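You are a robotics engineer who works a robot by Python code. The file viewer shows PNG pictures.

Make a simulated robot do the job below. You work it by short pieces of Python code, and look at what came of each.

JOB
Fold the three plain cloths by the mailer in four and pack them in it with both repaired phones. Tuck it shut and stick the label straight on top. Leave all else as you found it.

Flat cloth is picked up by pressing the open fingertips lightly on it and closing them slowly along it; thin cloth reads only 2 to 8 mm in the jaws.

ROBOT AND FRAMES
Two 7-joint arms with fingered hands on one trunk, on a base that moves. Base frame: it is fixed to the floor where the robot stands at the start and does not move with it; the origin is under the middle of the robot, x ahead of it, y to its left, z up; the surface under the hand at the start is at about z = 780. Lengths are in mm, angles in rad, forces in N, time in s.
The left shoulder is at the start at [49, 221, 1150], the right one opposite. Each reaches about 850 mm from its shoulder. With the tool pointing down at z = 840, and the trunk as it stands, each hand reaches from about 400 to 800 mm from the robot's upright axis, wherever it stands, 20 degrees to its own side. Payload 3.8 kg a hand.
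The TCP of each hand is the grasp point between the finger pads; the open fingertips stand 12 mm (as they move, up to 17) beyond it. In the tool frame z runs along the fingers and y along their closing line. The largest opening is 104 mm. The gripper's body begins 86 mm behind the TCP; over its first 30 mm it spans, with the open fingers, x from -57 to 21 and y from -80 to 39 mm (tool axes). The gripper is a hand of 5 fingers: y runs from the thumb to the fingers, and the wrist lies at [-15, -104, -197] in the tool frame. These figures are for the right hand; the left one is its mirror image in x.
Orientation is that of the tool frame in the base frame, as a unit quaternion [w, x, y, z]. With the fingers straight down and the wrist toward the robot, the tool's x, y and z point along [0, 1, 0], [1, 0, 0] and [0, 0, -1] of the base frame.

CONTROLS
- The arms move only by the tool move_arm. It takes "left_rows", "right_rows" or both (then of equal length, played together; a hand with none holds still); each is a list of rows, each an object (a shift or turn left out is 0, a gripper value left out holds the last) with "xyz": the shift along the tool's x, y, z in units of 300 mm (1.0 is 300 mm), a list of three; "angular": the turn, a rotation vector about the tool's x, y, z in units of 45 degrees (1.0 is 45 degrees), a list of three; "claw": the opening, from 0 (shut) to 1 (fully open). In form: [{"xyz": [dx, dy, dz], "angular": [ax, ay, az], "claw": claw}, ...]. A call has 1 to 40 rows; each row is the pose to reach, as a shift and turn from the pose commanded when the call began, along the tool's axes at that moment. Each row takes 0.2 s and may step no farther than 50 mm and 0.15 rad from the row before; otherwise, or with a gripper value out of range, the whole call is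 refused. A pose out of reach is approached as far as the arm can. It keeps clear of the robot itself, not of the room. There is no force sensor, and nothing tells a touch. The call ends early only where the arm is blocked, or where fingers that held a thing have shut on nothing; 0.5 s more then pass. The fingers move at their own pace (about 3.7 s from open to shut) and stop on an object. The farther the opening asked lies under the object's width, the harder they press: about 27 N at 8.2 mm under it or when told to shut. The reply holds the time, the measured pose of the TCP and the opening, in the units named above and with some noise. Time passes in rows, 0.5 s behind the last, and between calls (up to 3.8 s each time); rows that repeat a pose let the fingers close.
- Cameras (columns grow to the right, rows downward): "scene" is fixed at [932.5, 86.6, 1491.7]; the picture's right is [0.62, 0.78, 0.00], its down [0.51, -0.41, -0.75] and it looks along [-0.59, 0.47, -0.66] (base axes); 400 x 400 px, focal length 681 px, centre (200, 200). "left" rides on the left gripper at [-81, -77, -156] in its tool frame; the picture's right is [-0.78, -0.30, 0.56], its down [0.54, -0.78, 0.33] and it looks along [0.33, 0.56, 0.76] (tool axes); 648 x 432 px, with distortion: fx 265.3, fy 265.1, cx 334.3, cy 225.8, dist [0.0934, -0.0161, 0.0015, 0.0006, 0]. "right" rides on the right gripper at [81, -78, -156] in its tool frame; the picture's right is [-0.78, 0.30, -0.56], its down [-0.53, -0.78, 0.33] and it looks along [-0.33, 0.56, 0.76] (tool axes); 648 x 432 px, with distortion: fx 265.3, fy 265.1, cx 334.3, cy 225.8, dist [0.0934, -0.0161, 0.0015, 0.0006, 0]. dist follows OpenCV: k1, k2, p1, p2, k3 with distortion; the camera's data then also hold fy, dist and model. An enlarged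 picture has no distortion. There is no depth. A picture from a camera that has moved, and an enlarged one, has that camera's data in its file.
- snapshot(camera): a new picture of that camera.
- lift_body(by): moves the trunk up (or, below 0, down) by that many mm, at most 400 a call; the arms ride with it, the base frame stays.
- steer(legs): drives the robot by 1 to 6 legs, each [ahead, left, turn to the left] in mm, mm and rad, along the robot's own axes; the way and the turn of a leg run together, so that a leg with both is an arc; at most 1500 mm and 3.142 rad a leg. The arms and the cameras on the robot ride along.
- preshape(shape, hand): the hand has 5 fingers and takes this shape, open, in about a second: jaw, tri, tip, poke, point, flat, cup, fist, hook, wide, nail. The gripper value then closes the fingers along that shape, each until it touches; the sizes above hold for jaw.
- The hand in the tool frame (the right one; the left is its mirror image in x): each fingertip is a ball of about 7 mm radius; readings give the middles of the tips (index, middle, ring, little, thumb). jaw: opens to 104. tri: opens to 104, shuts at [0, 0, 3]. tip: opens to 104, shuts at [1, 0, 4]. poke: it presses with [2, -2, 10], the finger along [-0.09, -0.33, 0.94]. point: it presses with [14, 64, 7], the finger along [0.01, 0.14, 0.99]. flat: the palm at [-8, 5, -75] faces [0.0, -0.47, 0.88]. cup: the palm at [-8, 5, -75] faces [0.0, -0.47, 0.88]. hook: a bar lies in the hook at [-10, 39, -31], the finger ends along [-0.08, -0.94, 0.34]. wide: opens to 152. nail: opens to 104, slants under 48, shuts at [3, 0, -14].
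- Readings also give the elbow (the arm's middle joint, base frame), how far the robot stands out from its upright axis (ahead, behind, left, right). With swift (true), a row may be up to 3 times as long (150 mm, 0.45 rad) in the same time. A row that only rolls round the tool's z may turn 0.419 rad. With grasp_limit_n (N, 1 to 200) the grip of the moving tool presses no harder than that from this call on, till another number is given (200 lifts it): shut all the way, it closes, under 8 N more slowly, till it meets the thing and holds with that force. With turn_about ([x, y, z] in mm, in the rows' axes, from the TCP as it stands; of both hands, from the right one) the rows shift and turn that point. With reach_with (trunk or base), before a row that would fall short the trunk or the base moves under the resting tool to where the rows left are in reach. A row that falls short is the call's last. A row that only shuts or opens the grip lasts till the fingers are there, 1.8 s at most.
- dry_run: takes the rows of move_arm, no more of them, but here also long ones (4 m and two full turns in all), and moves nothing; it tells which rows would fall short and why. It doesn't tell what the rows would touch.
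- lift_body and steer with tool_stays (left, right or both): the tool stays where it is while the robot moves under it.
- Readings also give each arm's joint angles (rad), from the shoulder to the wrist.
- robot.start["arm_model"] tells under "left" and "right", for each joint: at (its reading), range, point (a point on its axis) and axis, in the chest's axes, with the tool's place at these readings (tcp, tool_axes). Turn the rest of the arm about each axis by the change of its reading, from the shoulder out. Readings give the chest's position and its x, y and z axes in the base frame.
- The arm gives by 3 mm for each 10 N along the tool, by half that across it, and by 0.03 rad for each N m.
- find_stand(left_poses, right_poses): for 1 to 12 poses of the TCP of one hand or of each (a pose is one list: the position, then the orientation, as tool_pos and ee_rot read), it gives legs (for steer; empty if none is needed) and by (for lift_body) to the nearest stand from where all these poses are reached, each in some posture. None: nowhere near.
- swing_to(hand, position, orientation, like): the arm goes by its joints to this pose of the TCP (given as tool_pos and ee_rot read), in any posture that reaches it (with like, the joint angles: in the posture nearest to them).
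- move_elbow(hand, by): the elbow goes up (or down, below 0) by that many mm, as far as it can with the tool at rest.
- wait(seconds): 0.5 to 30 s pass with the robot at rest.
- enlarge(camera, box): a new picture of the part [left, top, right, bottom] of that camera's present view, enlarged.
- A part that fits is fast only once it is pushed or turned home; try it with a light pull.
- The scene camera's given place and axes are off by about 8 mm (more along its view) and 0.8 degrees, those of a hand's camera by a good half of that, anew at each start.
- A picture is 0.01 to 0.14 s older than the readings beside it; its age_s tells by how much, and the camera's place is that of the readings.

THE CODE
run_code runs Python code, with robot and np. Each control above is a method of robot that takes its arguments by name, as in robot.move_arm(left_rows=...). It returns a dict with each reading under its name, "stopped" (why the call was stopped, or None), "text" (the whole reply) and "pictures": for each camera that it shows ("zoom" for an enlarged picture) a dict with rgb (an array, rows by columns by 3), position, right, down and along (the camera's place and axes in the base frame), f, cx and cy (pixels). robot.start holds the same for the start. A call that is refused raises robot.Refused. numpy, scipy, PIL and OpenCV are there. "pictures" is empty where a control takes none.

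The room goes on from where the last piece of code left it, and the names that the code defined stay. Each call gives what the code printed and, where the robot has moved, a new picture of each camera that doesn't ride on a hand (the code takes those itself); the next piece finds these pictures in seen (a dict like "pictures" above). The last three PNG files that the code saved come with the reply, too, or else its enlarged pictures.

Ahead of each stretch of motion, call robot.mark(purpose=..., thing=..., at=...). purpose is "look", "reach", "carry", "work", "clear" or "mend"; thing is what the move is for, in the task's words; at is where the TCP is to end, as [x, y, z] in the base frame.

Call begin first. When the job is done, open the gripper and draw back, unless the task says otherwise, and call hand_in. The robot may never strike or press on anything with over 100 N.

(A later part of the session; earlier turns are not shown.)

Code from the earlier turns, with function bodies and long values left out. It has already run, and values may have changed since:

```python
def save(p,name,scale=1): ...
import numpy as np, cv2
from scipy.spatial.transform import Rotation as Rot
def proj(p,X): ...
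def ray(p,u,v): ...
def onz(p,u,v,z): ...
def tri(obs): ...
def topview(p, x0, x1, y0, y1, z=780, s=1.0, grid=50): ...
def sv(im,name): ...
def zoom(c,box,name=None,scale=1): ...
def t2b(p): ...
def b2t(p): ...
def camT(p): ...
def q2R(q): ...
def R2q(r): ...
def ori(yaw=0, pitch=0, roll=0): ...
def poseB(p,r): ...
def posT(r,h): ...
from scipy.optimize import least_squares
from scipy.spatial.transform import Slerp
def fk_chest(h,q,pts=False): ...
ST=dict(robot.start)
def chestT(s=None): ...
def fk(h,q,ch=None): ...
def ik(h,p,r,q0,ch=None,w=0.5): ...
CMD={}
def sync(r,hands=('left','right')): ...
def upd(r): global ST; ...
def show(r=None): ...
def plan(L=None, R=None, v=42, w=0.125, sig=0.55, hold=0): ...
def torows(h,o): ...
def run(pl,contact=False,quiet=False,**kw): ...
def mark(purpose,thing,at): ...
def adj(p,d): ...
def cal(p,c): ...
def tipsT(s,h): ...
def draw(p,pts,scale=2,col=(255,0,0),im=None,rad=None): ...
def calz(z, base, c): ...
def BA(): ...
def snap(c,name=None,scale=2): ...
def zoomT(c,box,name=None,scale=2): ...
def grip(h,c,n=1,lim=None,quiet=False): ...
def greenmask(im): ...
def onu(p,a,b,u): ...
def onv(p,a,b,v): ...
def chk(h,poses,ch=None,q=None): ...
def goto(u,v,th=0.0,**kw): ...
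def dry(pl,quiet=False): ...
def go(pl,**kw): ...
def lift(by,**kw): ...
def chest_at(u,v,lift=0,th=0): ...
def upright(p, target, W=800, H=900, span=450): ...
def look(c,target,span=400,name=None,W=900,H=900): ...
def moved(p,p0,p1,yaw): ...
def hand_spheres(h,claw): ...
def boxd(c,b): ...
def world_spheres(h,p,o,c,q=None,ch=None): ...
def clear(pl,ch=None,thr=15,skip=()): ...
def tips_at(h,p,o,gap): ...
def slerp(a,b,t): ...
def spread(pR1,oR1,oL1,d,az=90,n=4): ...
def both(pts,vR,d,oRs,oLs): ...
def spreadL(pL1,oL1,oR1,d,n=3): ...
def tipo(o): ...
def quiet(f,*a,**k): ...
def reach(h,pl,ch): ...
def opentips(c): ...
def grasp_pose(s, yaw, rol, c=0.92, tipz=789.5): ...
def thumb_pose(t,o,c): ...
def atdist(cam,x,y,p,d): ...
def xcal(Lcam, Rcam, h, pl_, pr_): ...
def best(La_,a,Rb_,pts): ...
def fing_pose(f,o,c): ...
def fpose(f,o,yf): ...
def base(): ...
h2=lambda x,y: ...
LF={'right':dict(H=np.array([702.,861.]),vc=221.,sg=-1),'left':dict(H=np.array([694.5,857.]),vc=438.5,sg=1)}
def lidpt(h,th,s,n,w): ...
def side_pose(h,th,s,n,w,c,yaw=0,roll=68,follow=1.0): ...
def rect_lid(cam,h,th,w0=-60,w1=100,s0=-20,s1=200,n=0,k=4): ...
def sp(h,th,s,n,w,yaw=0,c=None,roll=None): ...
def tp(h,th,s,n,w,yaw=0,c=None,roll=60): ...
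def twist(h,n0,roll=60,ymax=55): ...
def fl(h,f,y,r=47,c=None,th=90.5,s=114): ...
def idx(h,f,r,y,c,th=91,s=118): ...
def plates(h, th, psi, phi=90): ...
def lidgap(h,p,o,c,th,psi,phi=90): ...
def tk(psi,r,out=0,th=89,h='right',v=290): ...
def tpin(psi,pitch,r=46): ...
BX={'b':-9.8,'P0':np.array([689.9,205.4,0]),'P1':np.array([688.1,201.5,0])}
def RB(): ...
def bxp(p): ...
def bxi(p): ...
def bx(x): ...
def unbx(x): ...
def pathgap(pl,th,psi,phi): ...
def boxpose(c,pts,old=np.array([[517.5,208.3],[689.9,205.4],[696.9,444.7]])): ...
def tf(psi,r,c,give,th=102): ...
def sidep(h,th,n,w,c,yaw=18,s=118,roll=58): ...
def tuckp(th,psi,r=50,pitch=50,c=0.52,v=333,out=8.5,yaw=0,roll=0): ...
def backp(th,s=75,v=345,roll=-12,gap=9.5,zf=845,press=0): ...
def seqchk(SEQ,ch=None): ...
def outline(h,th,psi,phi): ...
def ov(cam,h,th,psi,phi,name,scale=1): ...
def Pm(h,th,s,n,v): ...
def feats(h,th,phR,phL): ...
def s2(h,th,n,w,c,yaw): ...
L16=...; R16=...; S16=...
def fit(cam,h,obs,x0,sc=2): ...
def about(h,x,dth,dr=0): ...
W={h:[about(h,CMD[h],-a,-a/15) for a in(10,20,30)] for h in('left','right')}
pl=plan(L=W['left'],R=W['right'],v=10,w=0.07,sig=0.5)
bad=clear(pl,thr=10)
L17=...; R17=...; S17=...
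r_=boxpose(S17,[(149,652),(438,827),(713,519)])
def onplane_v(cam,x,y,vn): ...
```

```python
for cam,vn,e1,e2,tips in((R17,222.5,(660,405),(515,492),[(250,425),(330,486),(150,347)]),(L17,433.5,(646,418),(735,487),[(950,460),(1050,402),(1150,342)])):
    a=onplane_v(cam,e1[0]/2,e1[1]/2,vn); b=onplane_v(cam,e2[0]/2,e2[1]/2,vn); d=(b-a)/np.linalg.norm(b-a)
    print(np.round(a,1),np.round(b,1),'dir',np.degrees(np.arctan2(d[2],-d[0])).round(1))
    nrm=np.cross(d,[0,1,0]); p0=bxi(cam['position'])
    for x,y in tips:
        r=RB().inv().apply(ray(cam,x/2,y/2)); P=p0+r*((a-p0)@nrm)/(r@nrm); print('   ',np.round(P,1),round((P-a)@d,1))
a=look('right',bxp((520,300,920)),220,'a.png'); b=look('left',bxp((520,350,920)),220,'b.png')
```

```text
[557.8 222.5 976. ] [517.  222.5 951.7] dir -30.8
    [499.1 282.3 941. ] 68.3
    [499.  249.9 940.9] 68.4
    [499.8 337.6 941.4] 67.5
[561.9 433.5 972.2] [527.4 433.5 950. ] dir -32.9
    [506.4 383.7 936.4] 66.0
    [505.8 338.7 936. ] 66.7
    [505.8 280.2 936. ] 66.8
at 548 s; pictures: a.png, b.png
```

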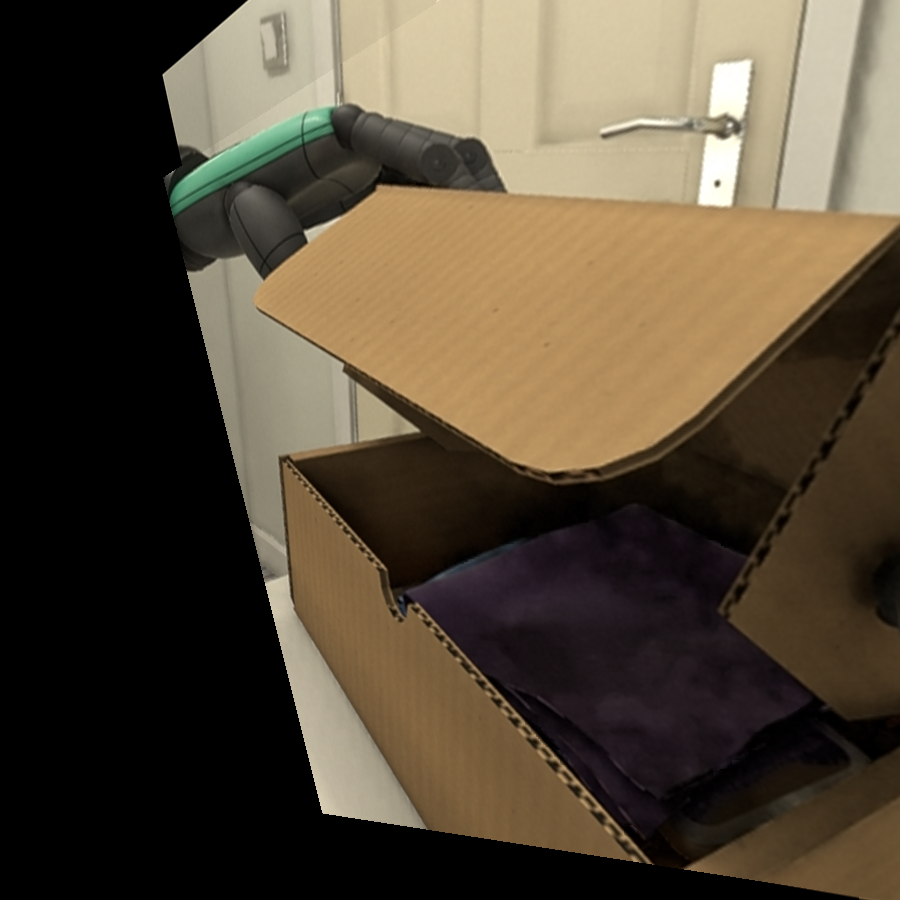

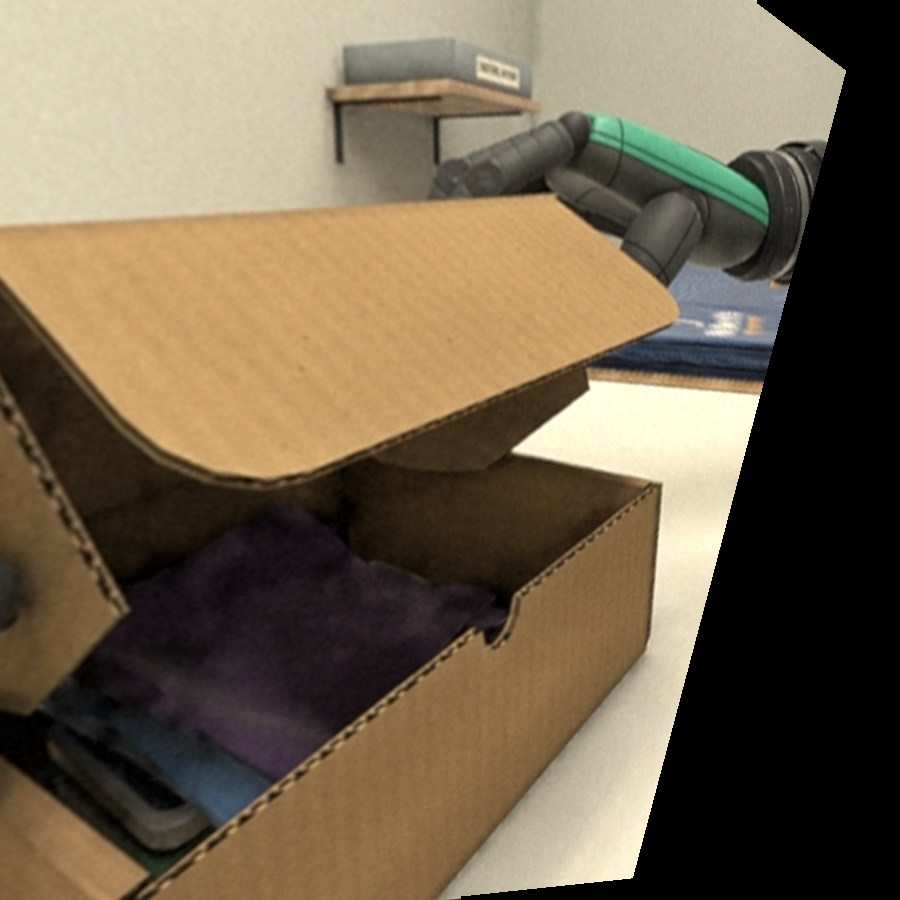

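```python
def yawabout(h,x,th,dy,c=None):
    p,o=unbx(x)[:2]; sg=LF[h]['sg']; tip=p+o.apply(np.array(ST[h+'_fingertips'][0])); t=np.radians(th)
    Rs=Rot.from_rotvec(np.radians(-sg*dy)*np.array([-np.cos(t),0,np.sin(t)]))
    return bx((tip+Rs.apply(p-tip),Rs*o,c))
def backp(th,s=88,v=335,roll=-14,pitch=-30,uf=701,press=0,up=0):
    t=lidpt('left',th,s,-8.5+press,0); t[1]=v; t[2]+=up
    o=ori(0,pitch,roll); c=((uf-t[0])/np.cos(np.radians(pitch))-15)/104
    return bx((t-o.apply([0,-(52*c+7.5),2.5]),o,float(c)))
A1={h:about(h,CMD[h],-6.5) for h in('left','right')}
A2={h:yawabout(h,A1[h],35,10) for h in('left','right')}
for h in A2:
    p,o=unbx(A2[h])[:2]; print(h,np.round(p+o.apply(np.array(ST[h+'_fingertips'])),1).tolist())
pL,oL=unbx(A2['left'])[:2]
Lw=[A1['left'],A2['left'],bx((pL+[10,12,26],Rot.from_euler('y',10,degrees=True)*oL,0.5)),bx(((650,432,985),ori(-8,5,-36),0.64)),backp(35,up=45,v=350,pitch=-24,roll=-18,uf=706),backp(35,press=1)]
Rw=[A1['right'],A2['right']]
pl=plan(L=Lw,R=Rw,v=[9,6,20,30,32,14],w=0.12,sig=0.45); n=len(pl['left']); print(n,[round(x[2],2) for x in Lw[2:]])
for i,x in enumerate(pl['left']):
    g=lidgap('left',*unbx(x),35,73,90); print(i,np.round(unbx(x)[0]),{k:v[0] for k,v in g.items() if v[0][0]<25})
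bad=clear(pl,thr=10); print(dry(pl)); chk('left',[x[:2] for x in pl['left'][2::3]]+[backp(22,press=8)[:2]]); chk('right',[A1['right'][:2],A2['right'][:2]]);
```

```text
left [[595.7, 414.4, 936.3], [609.9, 424.8, 934.4], [621.0, 437.9, 935.1], [627.7, 452.9, 943.0], [573.0, 445.6, 890.4]]
right [[599.2, 240.2, 934.2], [612.0, 229.6, 931.5], [620.1, 214.4, 929.1], [628.5, 197.9, 937.7], [579.7, 210.1, 894.8]]
22 [0.5, 0.64, 0.73, 0.73]
0 [589. 429. 922.] {'panel': (10, 0), 'tuck': (24, 18), 'dL': (-9, 16)}
1 [586. 430. 916.] {'panel': (3, 0), 'tuck': (23, 3), 'dL': (-9, 16)}
2 [585. 432. 914.] {'panel': (0, 0), 'tuck': (23, 3), 'dL': (-7, 16)}
3 [588. 436. 921.] {'panel': (6, 0), 'dL': (0, 16)}
4 [594. 443. 936.] {'panel': (17, 16), 'dL': (8, 16)}
5 [601. 444. 946.] {'panel': (10, 16), 'dL': (9, 16)}
6 [609. 442. 952.] {'panel': (4, 16), 'dL': (6, 16)}
7 [617. 440. 958.] {'panel': (2, 16), 'dL': (4, 16)}
8 [625. 438. 965.] {'panel': (7, 16), 'dL': (9, 16)}
9 [632. 436. 971.] {'panel': (16, 16), 'dL': (17, 16)}
10 [640. 434. 977.] {}
11 [648. 431. 982.] {}
12 [652. 420. 979.] {}
13 [655. 405. 972.] {}
14 [658. 389. 964.] {}
15 [661. 373. 956.] {}
16 [664. 358. 948.] {}
17 [665. 349. 938.] {}
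18 [664. 345. 925.] {'panel': (19, 16)}
19 [664. 341. 912.] {'panel': (9, 16)}
20 [663. 337. 900.] {'panel': (0, 16)}
21 [663. 336. 895.] {'panel': (-3, 16)}
clearance (mm,row,sphere): ok
dry 22 rows: every row is in reach
True
left [622. 444. 914.] err 0.0 0.0 q [ 0.55  0.92 -0.54  1.49  2.62 -0.81 -1.53] elb [206. 698. 990.] wr [529. 645. 949.]
left [640. 453. 946.] err 0.0 0.0 q [ 0.84  0.98 -0.73  1.44  2.42 -0.85 -1.09] elb [ 240.  706. 1031.] wr [ 564.  650. 1020.]
left [662. 443. 965.] err 0.0 0.0 q [ 1.09  0.99 -0.93  1.45  2.14 -0.8  -0.5 ] elb [ 265.  705. 1062.] wr [ 583.  622. 1072.]
left [683. 431. 982.] err 0.0 0.0 q [ 1.33  0.89 -1.09  1.36  1.9  -0.92  0.03] elb [ 301.  686. 1090.] wr [ 615.  592. 1122.]
left [685. 388. 964.] err 0.0 0.0 q [ 1.52  0.69 -1.27  1.25  1.66 -1.13  0.37] elb [ 347.  641. 1115.] wr [ 646.  507. 1149.]
left [683. 347. 938.] err 0.0 0.0 q [ 1.61  0.42 -1.4   0.99  1.58 -1.34  0.49] elb [ 386.  568. 1131.] wr [ 681.  423. 1148.]
left [679. 336. 900.] err 0.0 0.0 q [ 1.58  0.31 -1.44  0.84  1.57 -1.36  0.44] elb [ 394.  535. 1121.] wr [ 693.  398. 1114.]
left [672. 336. 868.] err 0.0 0.0 q [ 1.53  0.31 -1.46  0.86  1.55 -1.32  0.44] elb [ 391.  538. 1107.] wr [ 688.  396. 1083.]
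right [584. 241. 916.] err 0.0 0.0 q [ 0.38  0.72 -0.76  2.03 -0.69 -0.25  1.54] elb [ 191. -145.  931.] wr [417.  95. 939.]
right [585. 238. 918.] err 0.0 0.0 q [ 0.68  0.89 -1.01  2.05 -0.43 -0.27  1.45] elb [ 233. -180.  988.] wr [434.  80. 967.]
at 548 s; pictures: scene
```

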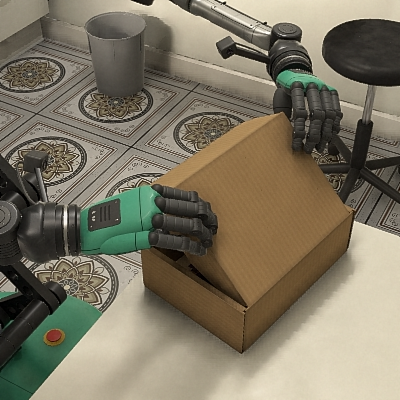

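```python
Lw=[A1['left'],A2['left'],bx((pL+[8,20,28],Rot.from_euler('y',10,degrees=True)*oL,0.5)),bx(((645,446,992),ori(-10,6,-38),0.64)),backp(35,up=45,v=355,pitch=-23,roll=-19,uf=706),backp(35,press=3)]
pl=plan(L=Lw,R=Rw,v=[8,5,20,32,34,14],w=0.125,sig=0.45); n=len(pl['left'])
gs=[min(v[0][0] for v in lidgap('left',*unbx(x),35,73,90).values()) for x in pl['left']]; print(n,gs)
bad=clear(pl,thr=10)
if not bad and min(gs[5:-3])>=8 and dry(pl):
    mark('work','mailer lid',pl['left'][-1][0]); run(pl,contact=True)
    L18=snap('left','l18.png'); R18=snap('right','r18.png'); S18=look('scene',(630,330,880),420,'s18.png')
    for h in('left','right'): print(h,np.round([bxi(p) for p in tipsT(ST,h)],1).tolist())
```

```text
22 [-9, -9, -8, 0, 11, 18, 14, 12, 15, 22, 32, 41, 42, 39, 37, 36, 34, 26, 17, 7, -2, -5]
clearance (mm,row,sphere): ok
dry 22 rows: every row is in reach
left p [678.  334.9 894.2] y [ 0.85 -0.17 -0.5 ] z [-0.53 -0.14 -0.84] gap 77.3 q [ 1.55  0.28 -1.37  0.82  1.5  -1.4   0.43] elb [ 394.  530. 1113.]
right p [585.  237.1 917.5] y [0.54 0.38 0.75] z [ 0.53  0.54 -0.66] gap 40.3 q [ 0.69  0.9  -1.02  2.05 -0.43 -0.27  1.46] elb [ 234. -181.  990.]
t 553.5 base [ 64.3 253.8] 0.009 chest [  71.  252. 1158.] bow 7.7 [-230.0, 226.0] stopped None
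left [[699.9, 329.3, 869.7], [698.1, 345.8, 865.0], [698.7, 362.9, 865.5], [704.3, 381.4, 873.0], [619.3, 335.4, 915.1]]
right [[600.6, 241.4, 936.2], [613.3, 230.3, 935.0], [625.8, 218.8, 936.2], [632.4, 202.8, 943.9], [578.5, 209.0, 894.3]]
at 554 s; pictures: scene, l18.png, r18.png, s18.png
```

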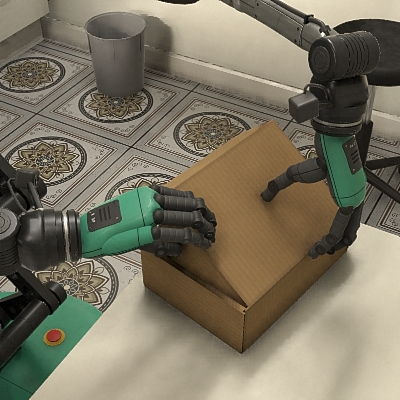

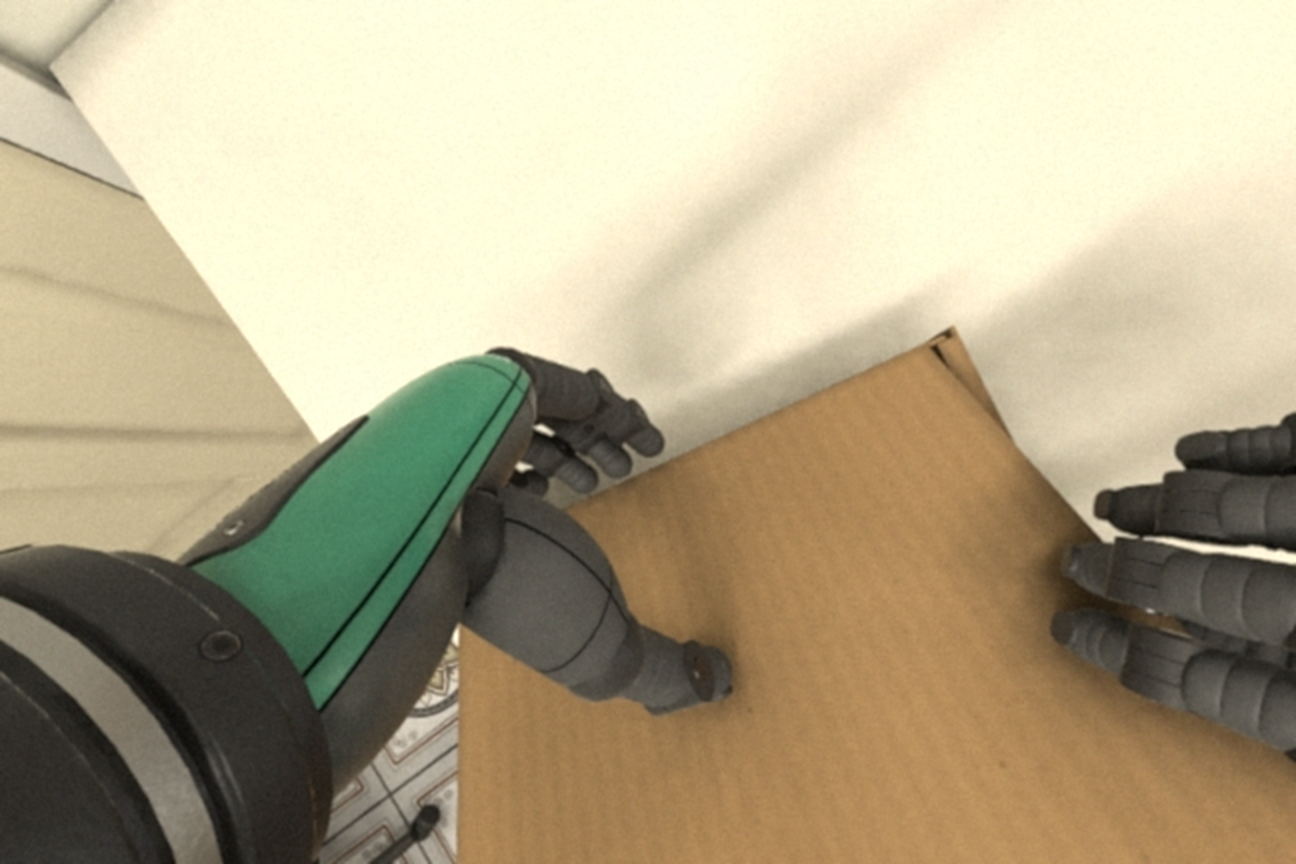

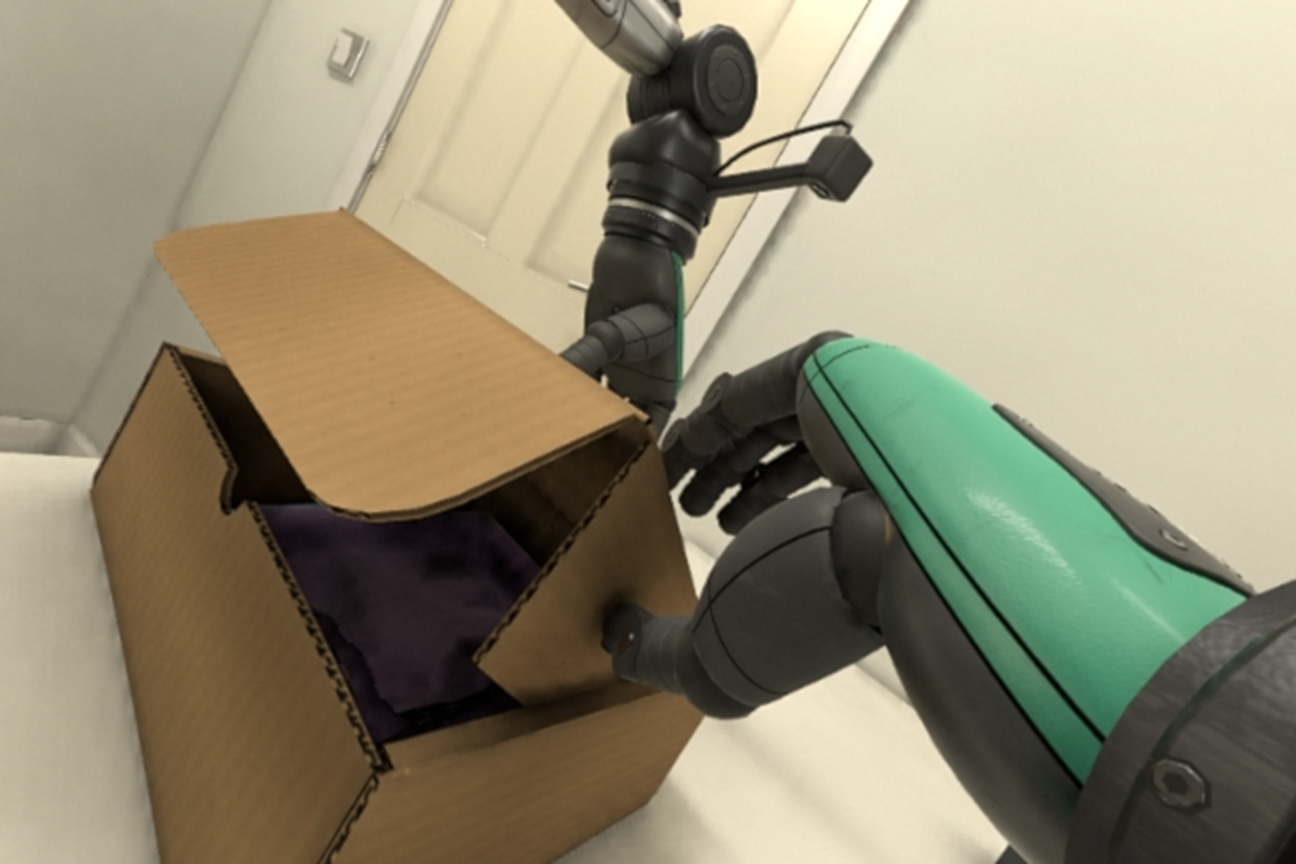

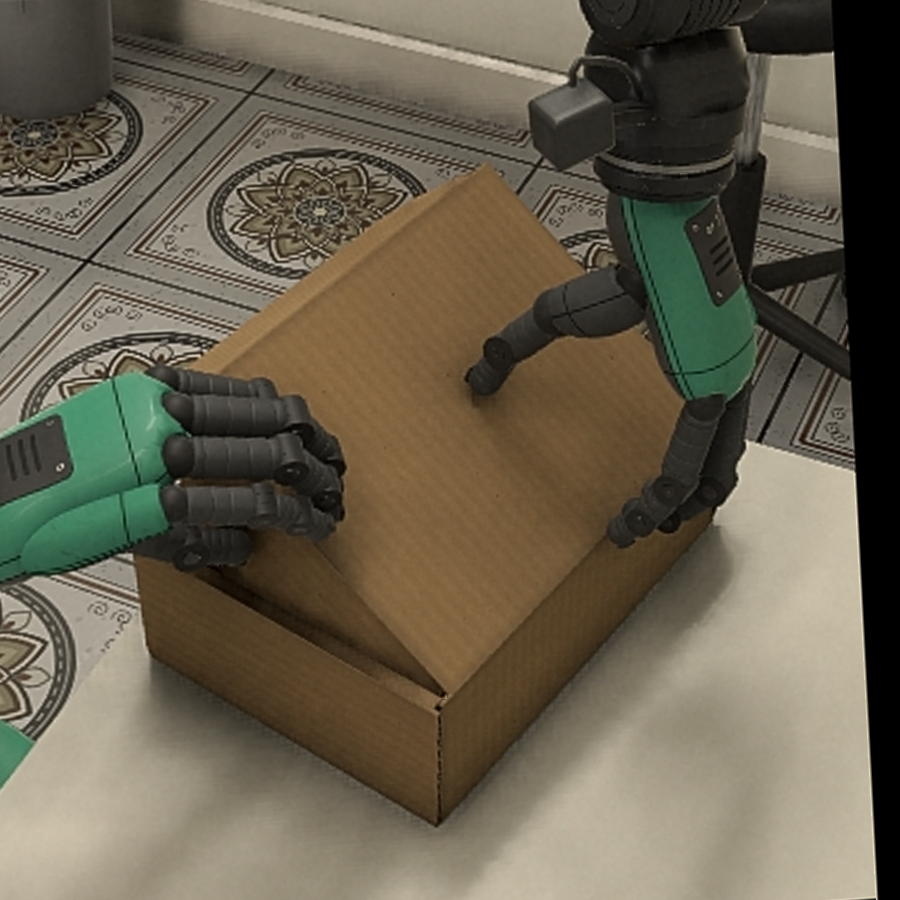

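```python
print('hinge in left cam',[np.round(bxi(onz(L18,x/2,y/2,861)),1) for x,y in[(600,494),(750,421),(925,345)]])
def tuckp(th,psi,r=52,pitch=50,c=0.52,v=329,out=8.5,yaw=6,roll=0,du=0,dz=0):
    o=ori(yaw,pitch,roll); t=tk(psi,r,out,th,'right',v)+[du,0,dz]; return bx((t-o.apply([0,-(52*c+7.5),2.5]),o,c))
LF['right'].update(H=np.array([690.5,863.]))
pR,oR=unbx(CMD['right'])[:2]
def thp(t,o,c): return bx((np.array(t,float)-o.apply([0,-(52*c+7.5),2.5]),o,c))
oF=ori(6,50,0); sl=Slerp([0,1],Rot.concatenate([oR,oF]))
Rw=[bx((pR+[-2,-14,20],oR,0.48)),thp((510,188,935),sl(0.4),0.52),thp((484,240,953),sl(0.75),0.52),tuckp(35.5,73,out=20)]
pl=plan(R=Rw,v=[14,30,30,26],w=0.125,sig=0.5)
for i,x in enumerate(pl['right']):
    g=lidgap('right',*unbx(x),36,73,90); print(i,np.round(unbx(x)[0]),{k:v[0] for k,v in g.items() if v[0][0]<25})
pathgap(pl,36,73,90); bad=clear(pl,thr=15); print(dry(pl)); chk('right',[x[:2] for x in pl['right'][1::2]]+[tuckp(22,108)[:2]]);
```

```text
hinge in left cam [array([691. , 360.8, 861. ]), array([691.3, 288.4, 861. ]), array([688.5, 215.3, 861. ])]
0 [591. 219. 922.] {'panel': (2, 0), 'dR': (2, 16)}
1 [589. 213. 932.] {'panel': (11, 0), 'dR': (9, 16)}
2 [579. 207. 942.] {'panel': (14, 0), 'dR': (15, 16)}
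3 [557. 203. 951.] {'panel': (11, 0), 'tuck': (12, 0), 'dR': (11, 0)}
4 [536. 201. 960.] {'panel': (12, 0), 'tuck': (13, 0), 'dR': (17, 0)}
5 [521. 212. 968.] {'panel': (20, 4), 'tuck': (11, 16)}
6 [511. 232. 975.] {'tuck': (16, 16)}
7 [507. 253. 979.] {'tuck': (23, 16)}
8 [510. 277. 978.] {'tuck': (19, 16)}
9 [515. 301. 975.] {'tuck': (14, 16)}
10 [520. 323. 973.] {'tuck': (9, 16)}
11 [522. 331. 972.] {'tuck': (8, 16)}
right {'panel': (2, 0, 0), 'tuck': (8, 11, 16), 'dR': (2, 0, 16), 'wallR': (27, 0, 16)}
clearance (mm,row,sphere): ok
dry 12 rows: every row is in reach
True
right [582. 229. 932.] err 0.0 0.0 q [ 0.71  0.95 -1.02  2.09 -0.4  -0.29  1.47] elb [ 232. -190. 1001.] wr [430.  72. 980.]
right [549. 226. 951.] err 0.0 0.0 q [ 0.64  0.97 -1.02  2.3  -0.44 -0.62  1.43] elb [ 219. -194.  997.] wr [ 373.   97. 1001.]
right [515. 242. 968.] err 0.0 0.0 q [ 0.58  0.76 -1.09  2.43 -0.57 -1.09  1.27] elb [ 226. -151.  952.] wr [ 313.  160. 1018.]
right [509. 285. 979.] err 0.0 0.0 q [ 0.64  0.41 -1.23  2.3  -0.77 -1.46  1.15] elb [258. -58. 914.] wr [ 294.  249. 1028.]
right [527. 330. 975.] err 0.0 0.0 q [ 0.69  0.16 -1.26  2.05 -0.87 -1.57  1.15] elb [274.  14. 908.] wr [ 309.  321. 1023.]
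right [539. 358. 972.] err 0.0 0.0 q [ 0.72  0.02 -1.28  1.87 -0.92 -1.61  1.17] elb [281.  56. 913.] wr [ 321.  365. 1019.]
right [561. 354. 902.] err 0.0 0.0 q [ 0.68  0.07 -1.31  1.72 -0.95 -1.51  1.36] elb [272.  42. 906.] wr [343. 361. 949.]
at 554 s; pictures: scene
```

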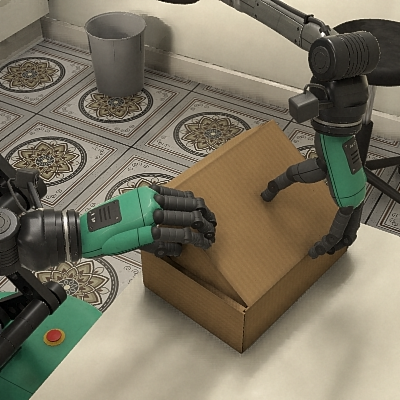

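```python
Rw=[bx((pR+[-2,-15,22],oR,0.48)),thp((508,186,939),sl(0.4),0.52),thp((484,240,958),sl(0.75),0.52),tuckp(35.5,73,out=22)]
pl=plan(R=Rw,L=[backp(35,press=5,uf=702.5)],v=[13,30,30,26],w=0.125,sig=0.5)
g=pathgap({'right':pl['right'][2:]},37,73,90); bad=clear(pl,thr=15)
if not bad and dry(pl):
    mark('reach','mailer tuck flap',pl['right'][-1][0]); run(pl,contact=True)
    R19=snap('right'); S19=look('scene',(600,330,900),380)
    ov(R19,'right',35,73,90,'r19.png',2); ov(S19,'right',35,73,90,'s19.png')
    for h in('left','right'): print(h,np.round([bxi(p) for p in tipsT(ST,h)],1).tolist())
```

```text
right {'panel': (11, 1, 0), 'tuck': (8, 9, 16), 'dR': (11, 1, 0)}
clearance (mm,row,sphere): ok
dry 12 rows: every row is in reach
left p [677.9 334.8 891.1] y [ 0.85 -0.17 -0.5 ] z [-0.53 -0.14 -0.84] gap 81.8 q [ 1.56  0.29 -1.41  0.82  1.53 -1.38  0.43] elb [ 394.  530. 1115.]
right p [537.6 359.3 973.7] y [ 0.64 -0.06  0.76] z [ 0.76 -0.08 -0.65] gap 53.6 q [ 0.71  0.01 -1.27  1.88 -0.92 -1.61  1.16] elb [278.  58. 912.]
t 556.3 base [ 64.3 253.7] 0.009 chest [  71.  252. 1158.] bow 7.8 [-230.0, 226.0] stopped None
left [[701.5, 329.0, 865.1], [699.5, 345.7, 861.8], [700.3, 363.1, 860.2], [704.1, 381.3, 869.9], [619.2, 335.2, 912.0]]
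right [[544.0, 340.2, 997.2], [545.7, 323.4, 998.2], [546.2, 306.9, 999.7], [538.4, 290.3, 1009.0], [499.3, 329.9, 945.3]]
at 556 s; pictures: scene, r19.png, s19.png
```

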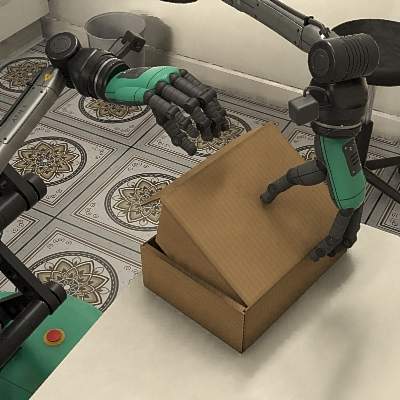

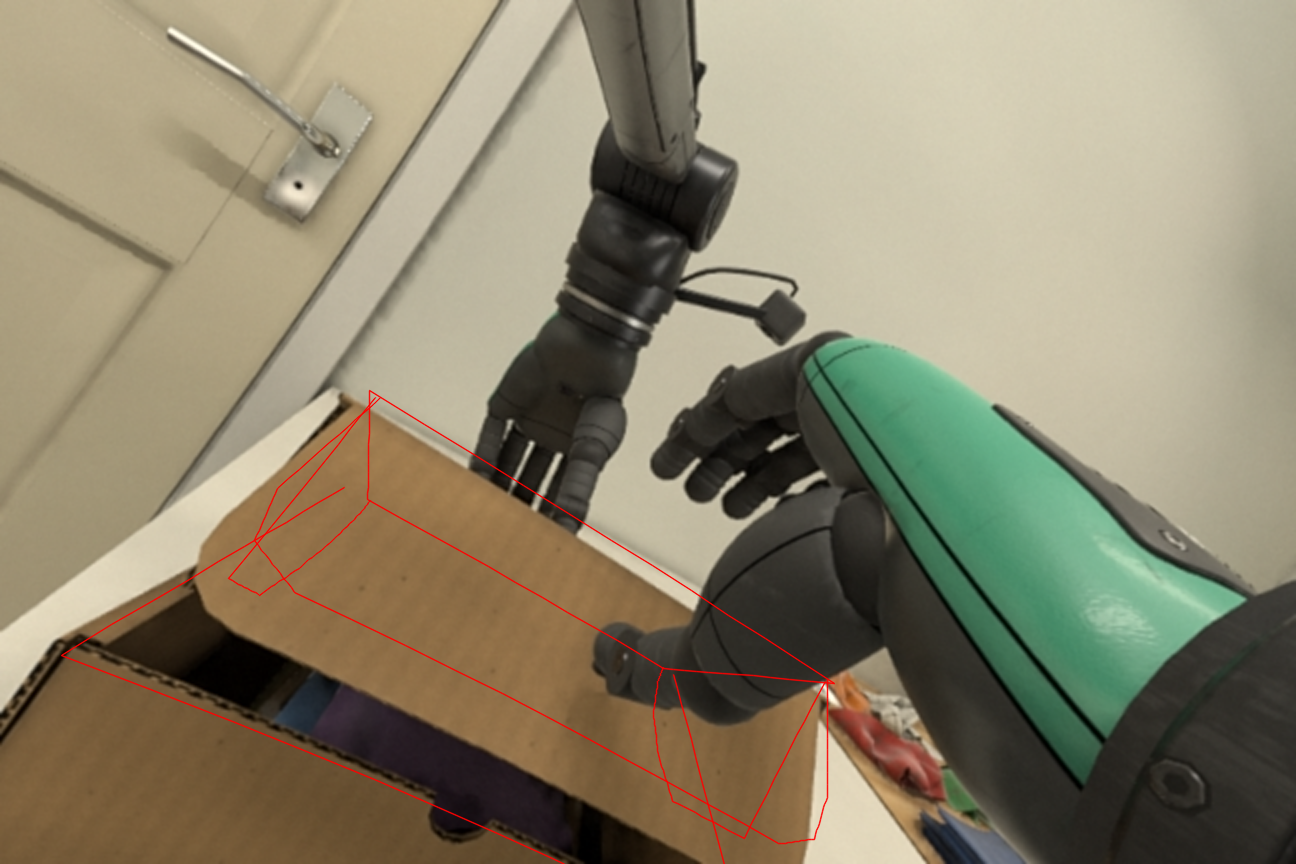

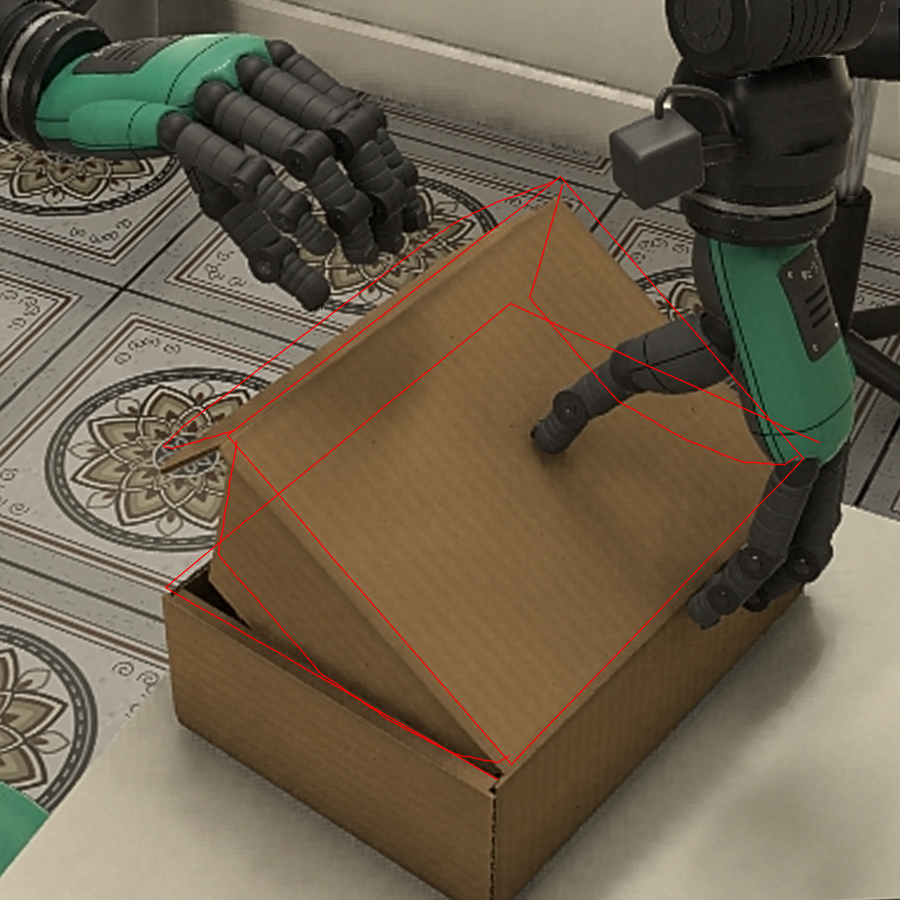

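```python
def linedist(cam,a,b,pts,sc=2):
    uv=proj(cam,np.array([bxp(a+(b-a)*t) for t in np.linspace(0,1,200)]))*sc; uv=uv[np.isfinite(uv[:,0])]; out=[]
    for p in pts:
        i=min(np.linalg.norm(uv-p,axis=1).argmin(),len(uv)-2); t=uv[i+1]-uv[i]; t/=np.linalg.norm(t); d=np.array(p)-uv[i]; out.append(t[0]*d[1]-t[1]*d[0])
    return out
def fit2(cam,pts,lines,x0,sc=2,pw=0.7):
    def model(x):
        d=x[:3]; th,ps=x[3:5]; H=LF['right']['H']; fu=H[0]-173
        C=lambda v: Pm('right',th,169,-1.5,v)+d; T=lambda v: tk(ps,67.5,1.5,th,'right',v)+(Pm('right',th,168,0,v)-Pm('right',th,166.5,0,v))+d
        F={'cL':C(438),'cR':C(218),'FL':np.array([fu,451,H[1]])+d,'nL':np.array([fu,340.5,H[1]])+d,'nR':np.array([fu,318,H[1]])+d}
        Ln={'crease':(C(210),C(445)),'tip':(T(230),T(430)),'rim':(np.array([fu,200,H[1]])+d,np.array([fu,455,H[1]])+d)}
        return F,Ln
    def f(x):
        F,Ln=model(x); r=list(np.ravel([proj(cam,bxp(F[k]))*sc-np.array(v) for k,v in pts.items()]))
        for k,v in lines.items(): r+=linedist(cam,*Ln[k],v,sc)
        return np.r_[r,pw*x[:3],0.1*(x[3:]-x0)]
    s=least_squares(f,np.r_[0.1,0.1,0.1,x0],diff_step=1e-2,x_scale=1); F,Ln=model(s.x)
    print(np.round(s.x,1),np.round(s.fun[:-5]).astype(int)); print('crease',np.round(Ln['crease'][0],1),'tip',np.round(Ln['tip'][0],1),'notch',np.round((F['nL']+F['nR'])/2,1)); return s.x
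x_=fit2(R19,{'cL':(343,395),'cR':(824,697),'FL':(57,645),'nL':(430,803),'nR':(490,828)},{'tip':[(240,635),(400,710),(560,790)],'crease':[(450,458),(650,583)],'rim':[(200,703),(350,767)]},np.array([33,73.]))
t=tipsT(ST,'right')[4]; print(proj(R19,t)*2)
a=look('right',bxp((510,340,900)),160,'a.png')
```

```text
[-0.6  4.9  2.6 30.9 84.4] [-1  4  2  1 -4  2  2 -3  2 -1  0 -3 -6  5  3  1 -2]
crease [545.6 214.9 953.6] tip [504.3 234.9 898.4] notch [516.9 334.1 865.6]
[618.03 655.31]
at 556 s; pictures: a.png
```

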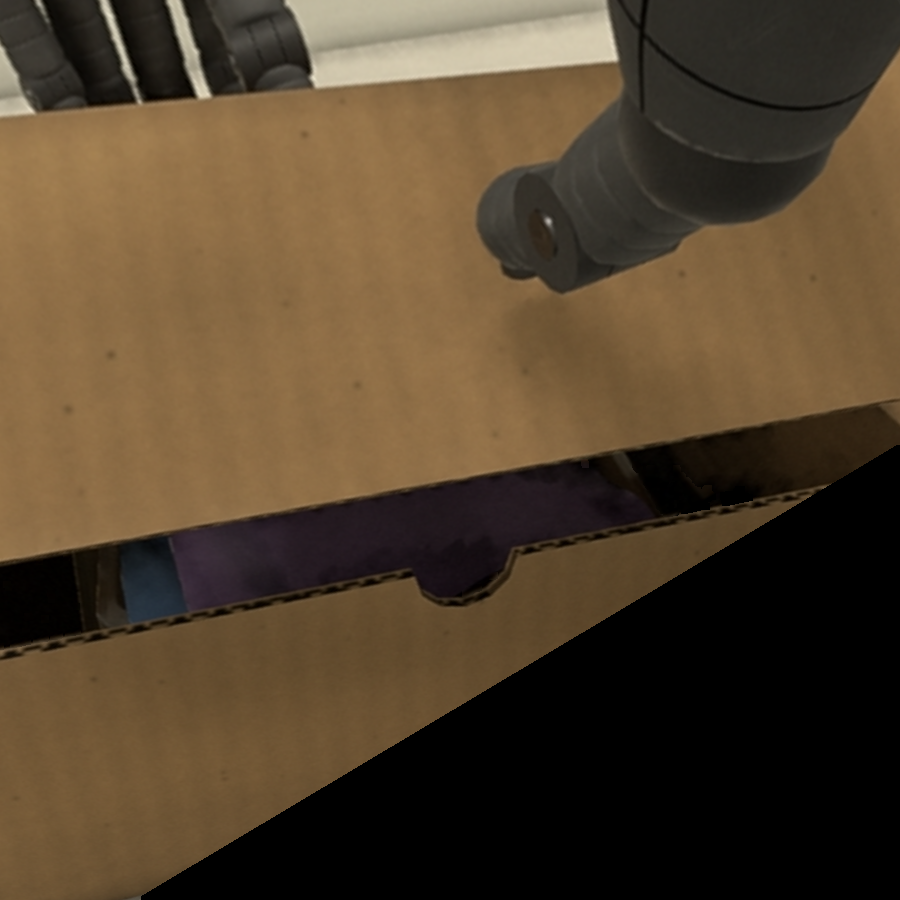

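```python
oF=ori(6,50,0)
def tq(th,psi,r,out=7,du=0,v=332,c=0.52,o=None):
    t=np.radians(th); a=np.radians(th-psi); o=oF if o is None else o
    p=np.array([690-168.5*np.cos(t),v,864.5+168.5*np.sin(t)])+r*np.array([-np.cos(a),0,np.sin(a)])+out*np.array([np.sin(a),0,np.cos(a)])+[du,0,0]
    return thp(p,o,c)
Rw=[tq(31.5,75,54,8),tq(31,87,53),tq(31,99,52,du=1),tq(31,110,50,du=2.5)]
print([np.round(unbx(x)[0]+oF.apply([0,-34.5,2.5]),1).tolist() for x in Rw])
pl=plan(R=Rw,v=[12,8,7,6],sig=0.5)
bad=clear(pl,thr=15)
if not bad and dry(pl):
    mark('work','mailer tuck flap',pl['right'][-1][0]); run(pl,contact=True)
    R20=snap('right','r20.png'); S20=look('scene',(560,290,890),260,'s20.png'); a=look('right',bxp((520,345,885)),160,'a.png')
    for h in('left','right'): print(h,np.round([bxi(p) for p in tipsT(ST,h)],1).tolist())
```

```text
[[501.7, 332.0, 921.2], [510.2, 332.0, 911.3], [520.6, 332.0, 905.7], [531.7, 332.0, 903.6]]
clearance (mm,row,sphere): ok
dry 9 rows: every row is in reach
left p [677.5 334.8 890.7] y [ 0.85 -0.17 -0.5 ] z [-0.53 -0.14 -0.84] gap 79.2 q [ 1.56  0.29 -1.41  0.82  1.53 -1.38  0.44] elb [ 393.  531. 1114.]
right p [568.7 355.1 931.2] y [ 0.64 -0.06  0.76] z [ 0.76 -0.07 -0.65] gap 54.8 q [ 0.71  0.04 -1.26  1.76 -0.91 -1.51  1.28] elb [278.  48. 911.]
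t 558.6 base [ 64.3 253.7] 0.009 chest [  71.  252. 1158.] bow 7.7 [-230.0, 226.0] stopped None
left [[701.3, 328.8, 864.7], [699.2, 345.6, 861.4], [700.0, 362.9, 859.8], [703.8, 381.2, 869.5], [618.7, 334.6, 913.6]]
right [[575.3, 342.3, 954.6], [577.0, 325.5, 955.6], [577.6, 309.0, 957.2], [569.9, 292.4, 966.5], [530.4, 331.9, 901.7]]
at 559 s; pictures: scene, r20.png, s20.png, a.png
```

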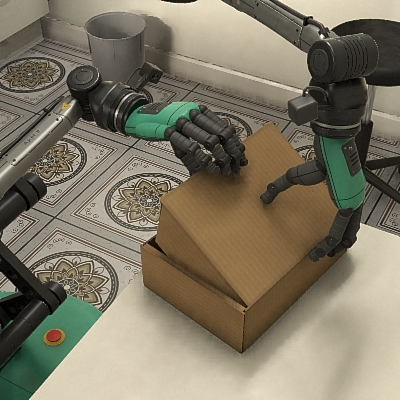

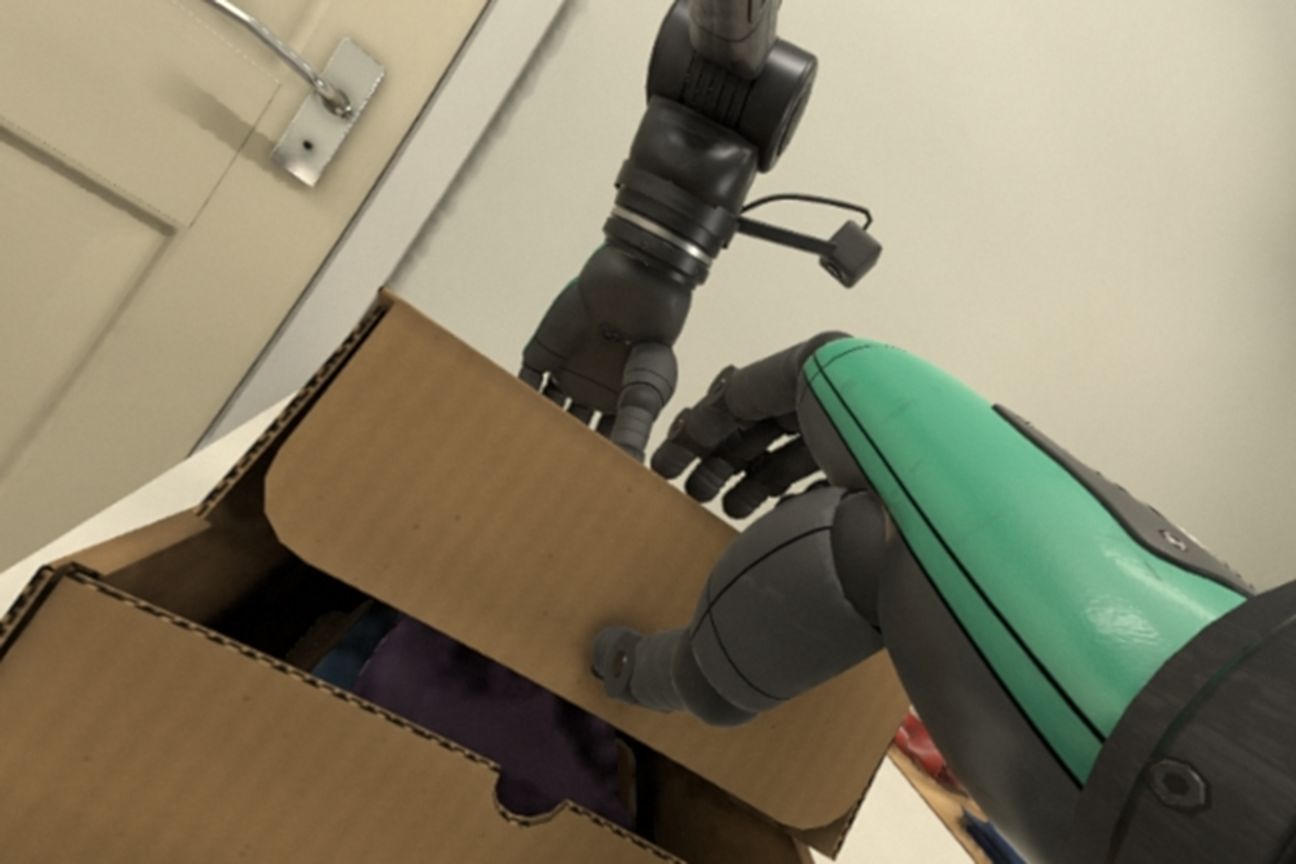

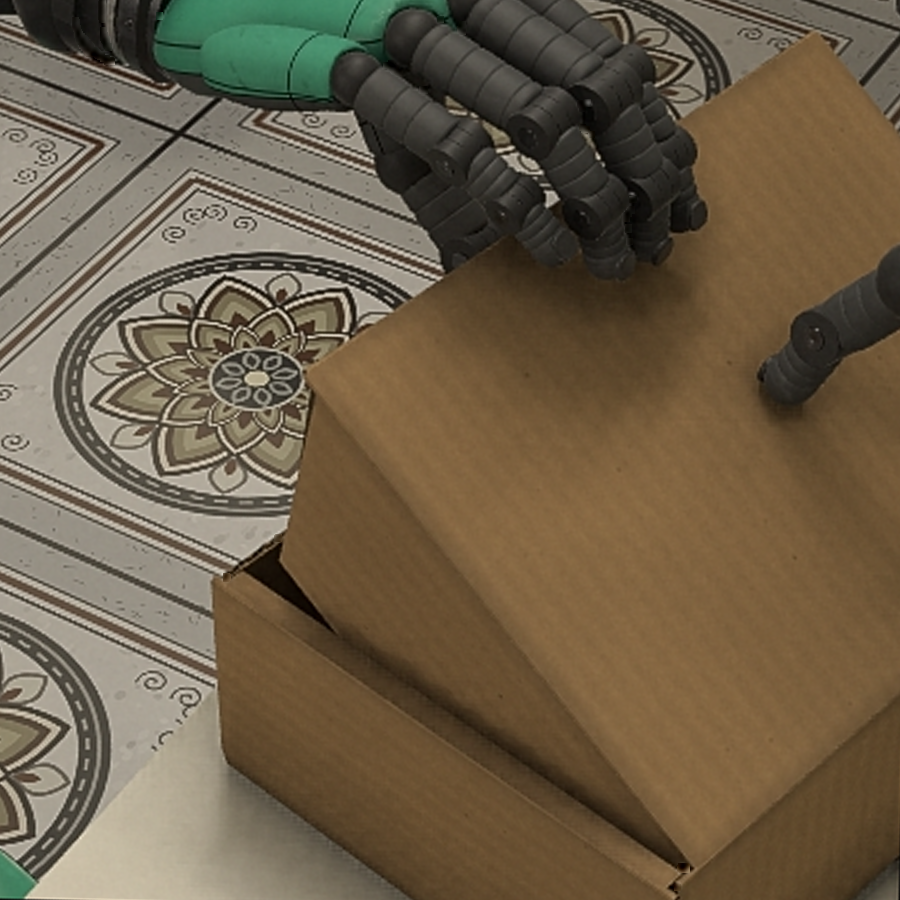

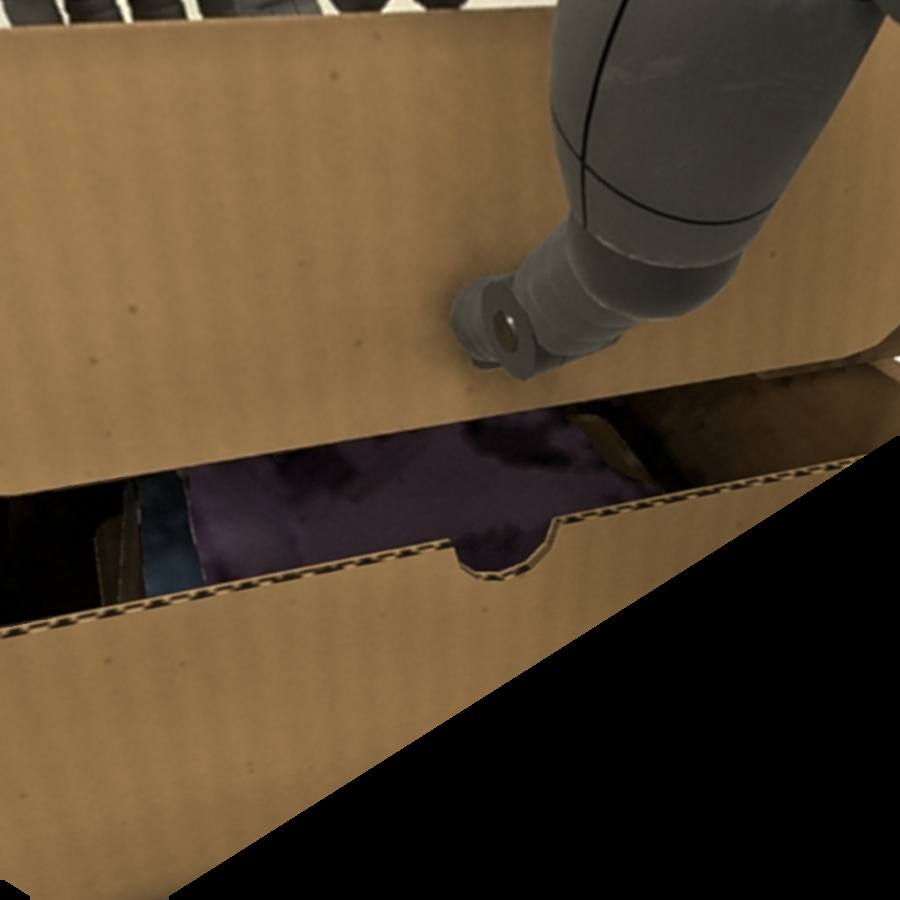

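```python
x_=fit2(R20,{'cL':(383,288),'FL':(40,570),'nL':(495,775),'nR':(565,810)},{'tip':[(320,569),(450,637),(600,717),(750,803)],'crease':[(500,367),(700,502)],'rim':[(200,636),(400,728)]},np.array([31,110.]))
t=tipsT(ST,'right')[4]; print(proj(R20,t)*2, bxi(R20['position']))
r_=boxpose(look('scene',(630,330,880),420),[(149,652),(438,827),None])
print(np.round(bxi(tri([(S20,308,375),(R20,915/2,672/2)])[0]),1))
```

```text
[  0.3   5.2   2.2  30.9 103.6] [ 2  1 -2  2  2 -3  1 -4  2  0  0 -2  0  1  3 -1]
crease [546.6 215.2 953.4] tip [525.1 235.2 887.6] notch [517.8 334.5 865.2]
[615.15 660.18] [383.07 393.2  973.77]
[[508.8, 239.4], [680.0, 199.1], [nan, nan]] yaw -12.3 back right -> [678.3 199.5   0. ]
[550.7 220.9 946.3]
at 559 s; pictures: 1090_zoom.png
```

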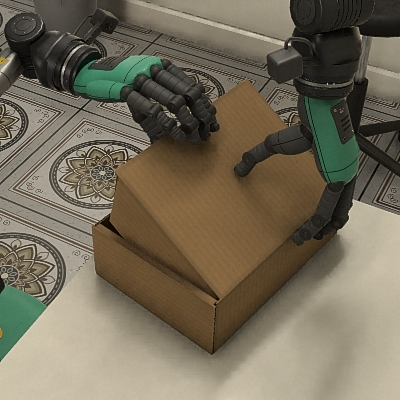

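```python
pL0,oL0=CMD['left']
Lw=[(pL0+[0,0,-dz],oL0,None) for dz in(5.5,11.5,19)]
Rw=[tq(28,109.5,52,du=1),tq(24.5,108,51.5,du=1),tq(20,105.5,51,du=1)]
print([np.round(unbx(x)[0]+oF.apply([0,-34.5,2.5]),1).tolist() for x in Rw])
pl=plan(L=Lw,R=Rw,v=5,sig=0.5)
bad=clear(pl,thr=15)
if not bad and dry(pl):
    mark('work','mailer tuck flap',pl['right'][-1][0]); run(pl,contact=True)
    R21=snap('right','r21.png'); S21=look('scene',(600,320,860),340,'s21.png'); a=look('right',bxp((520,345,875)),200,'a.png')
    for h in('left','right'): print(h,np.round([bxi(p) for p in tipsT(ST,h)],1).tolist())
```

```text
[[527.6, 332.0, 893.2], [524.9, 332.0, 884.0], [521.7, 332.0, 871.9]]
clearance (mm,row,sphere): ok
dry 9 rows: every row is in reach
left p [678.1 334.6 872.4] y [ 0.85 -0.17 -0.5 ] z [-0.53 -0.14 -0.84] gap 80.3 q [ 1.53  0.27 -1.41  0.79  1.52 -1.35  0.41] elb [ 394.  526. 1106.]
right p [559.1 357.2 899.7] y [ 0.64 -0.06  0.76] z [ 0.76 -0.07 -0.65] gap 54.4 q [ 0.66  0.05 -1.3   1.71 -0.96 -1.5   1.35] elb [267.  46. 903.]
t 561.0 base [ 64.3 253.7] 0.009 chest [  71.  252. 1158.] bow 7.7 [-230.0, 226.0] stopped None
left [[701.8, 328.7, 846.4], [699.8, 345.5, 843.1], [700.6, 362.9, 841.5], [704.5, 381.1, 851.2], [618.5, 334.3, 894.3]]
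right [[565.4, 342.6, 923.2], [567.1, 325.8, 924.2], [567.7, 309.2, 925.7], [560.0, 292.6, 935.0], [520.5, 332.1, 870.2]]
at 561 s; pictures: scene, r21.png, s21.png, a.png
```

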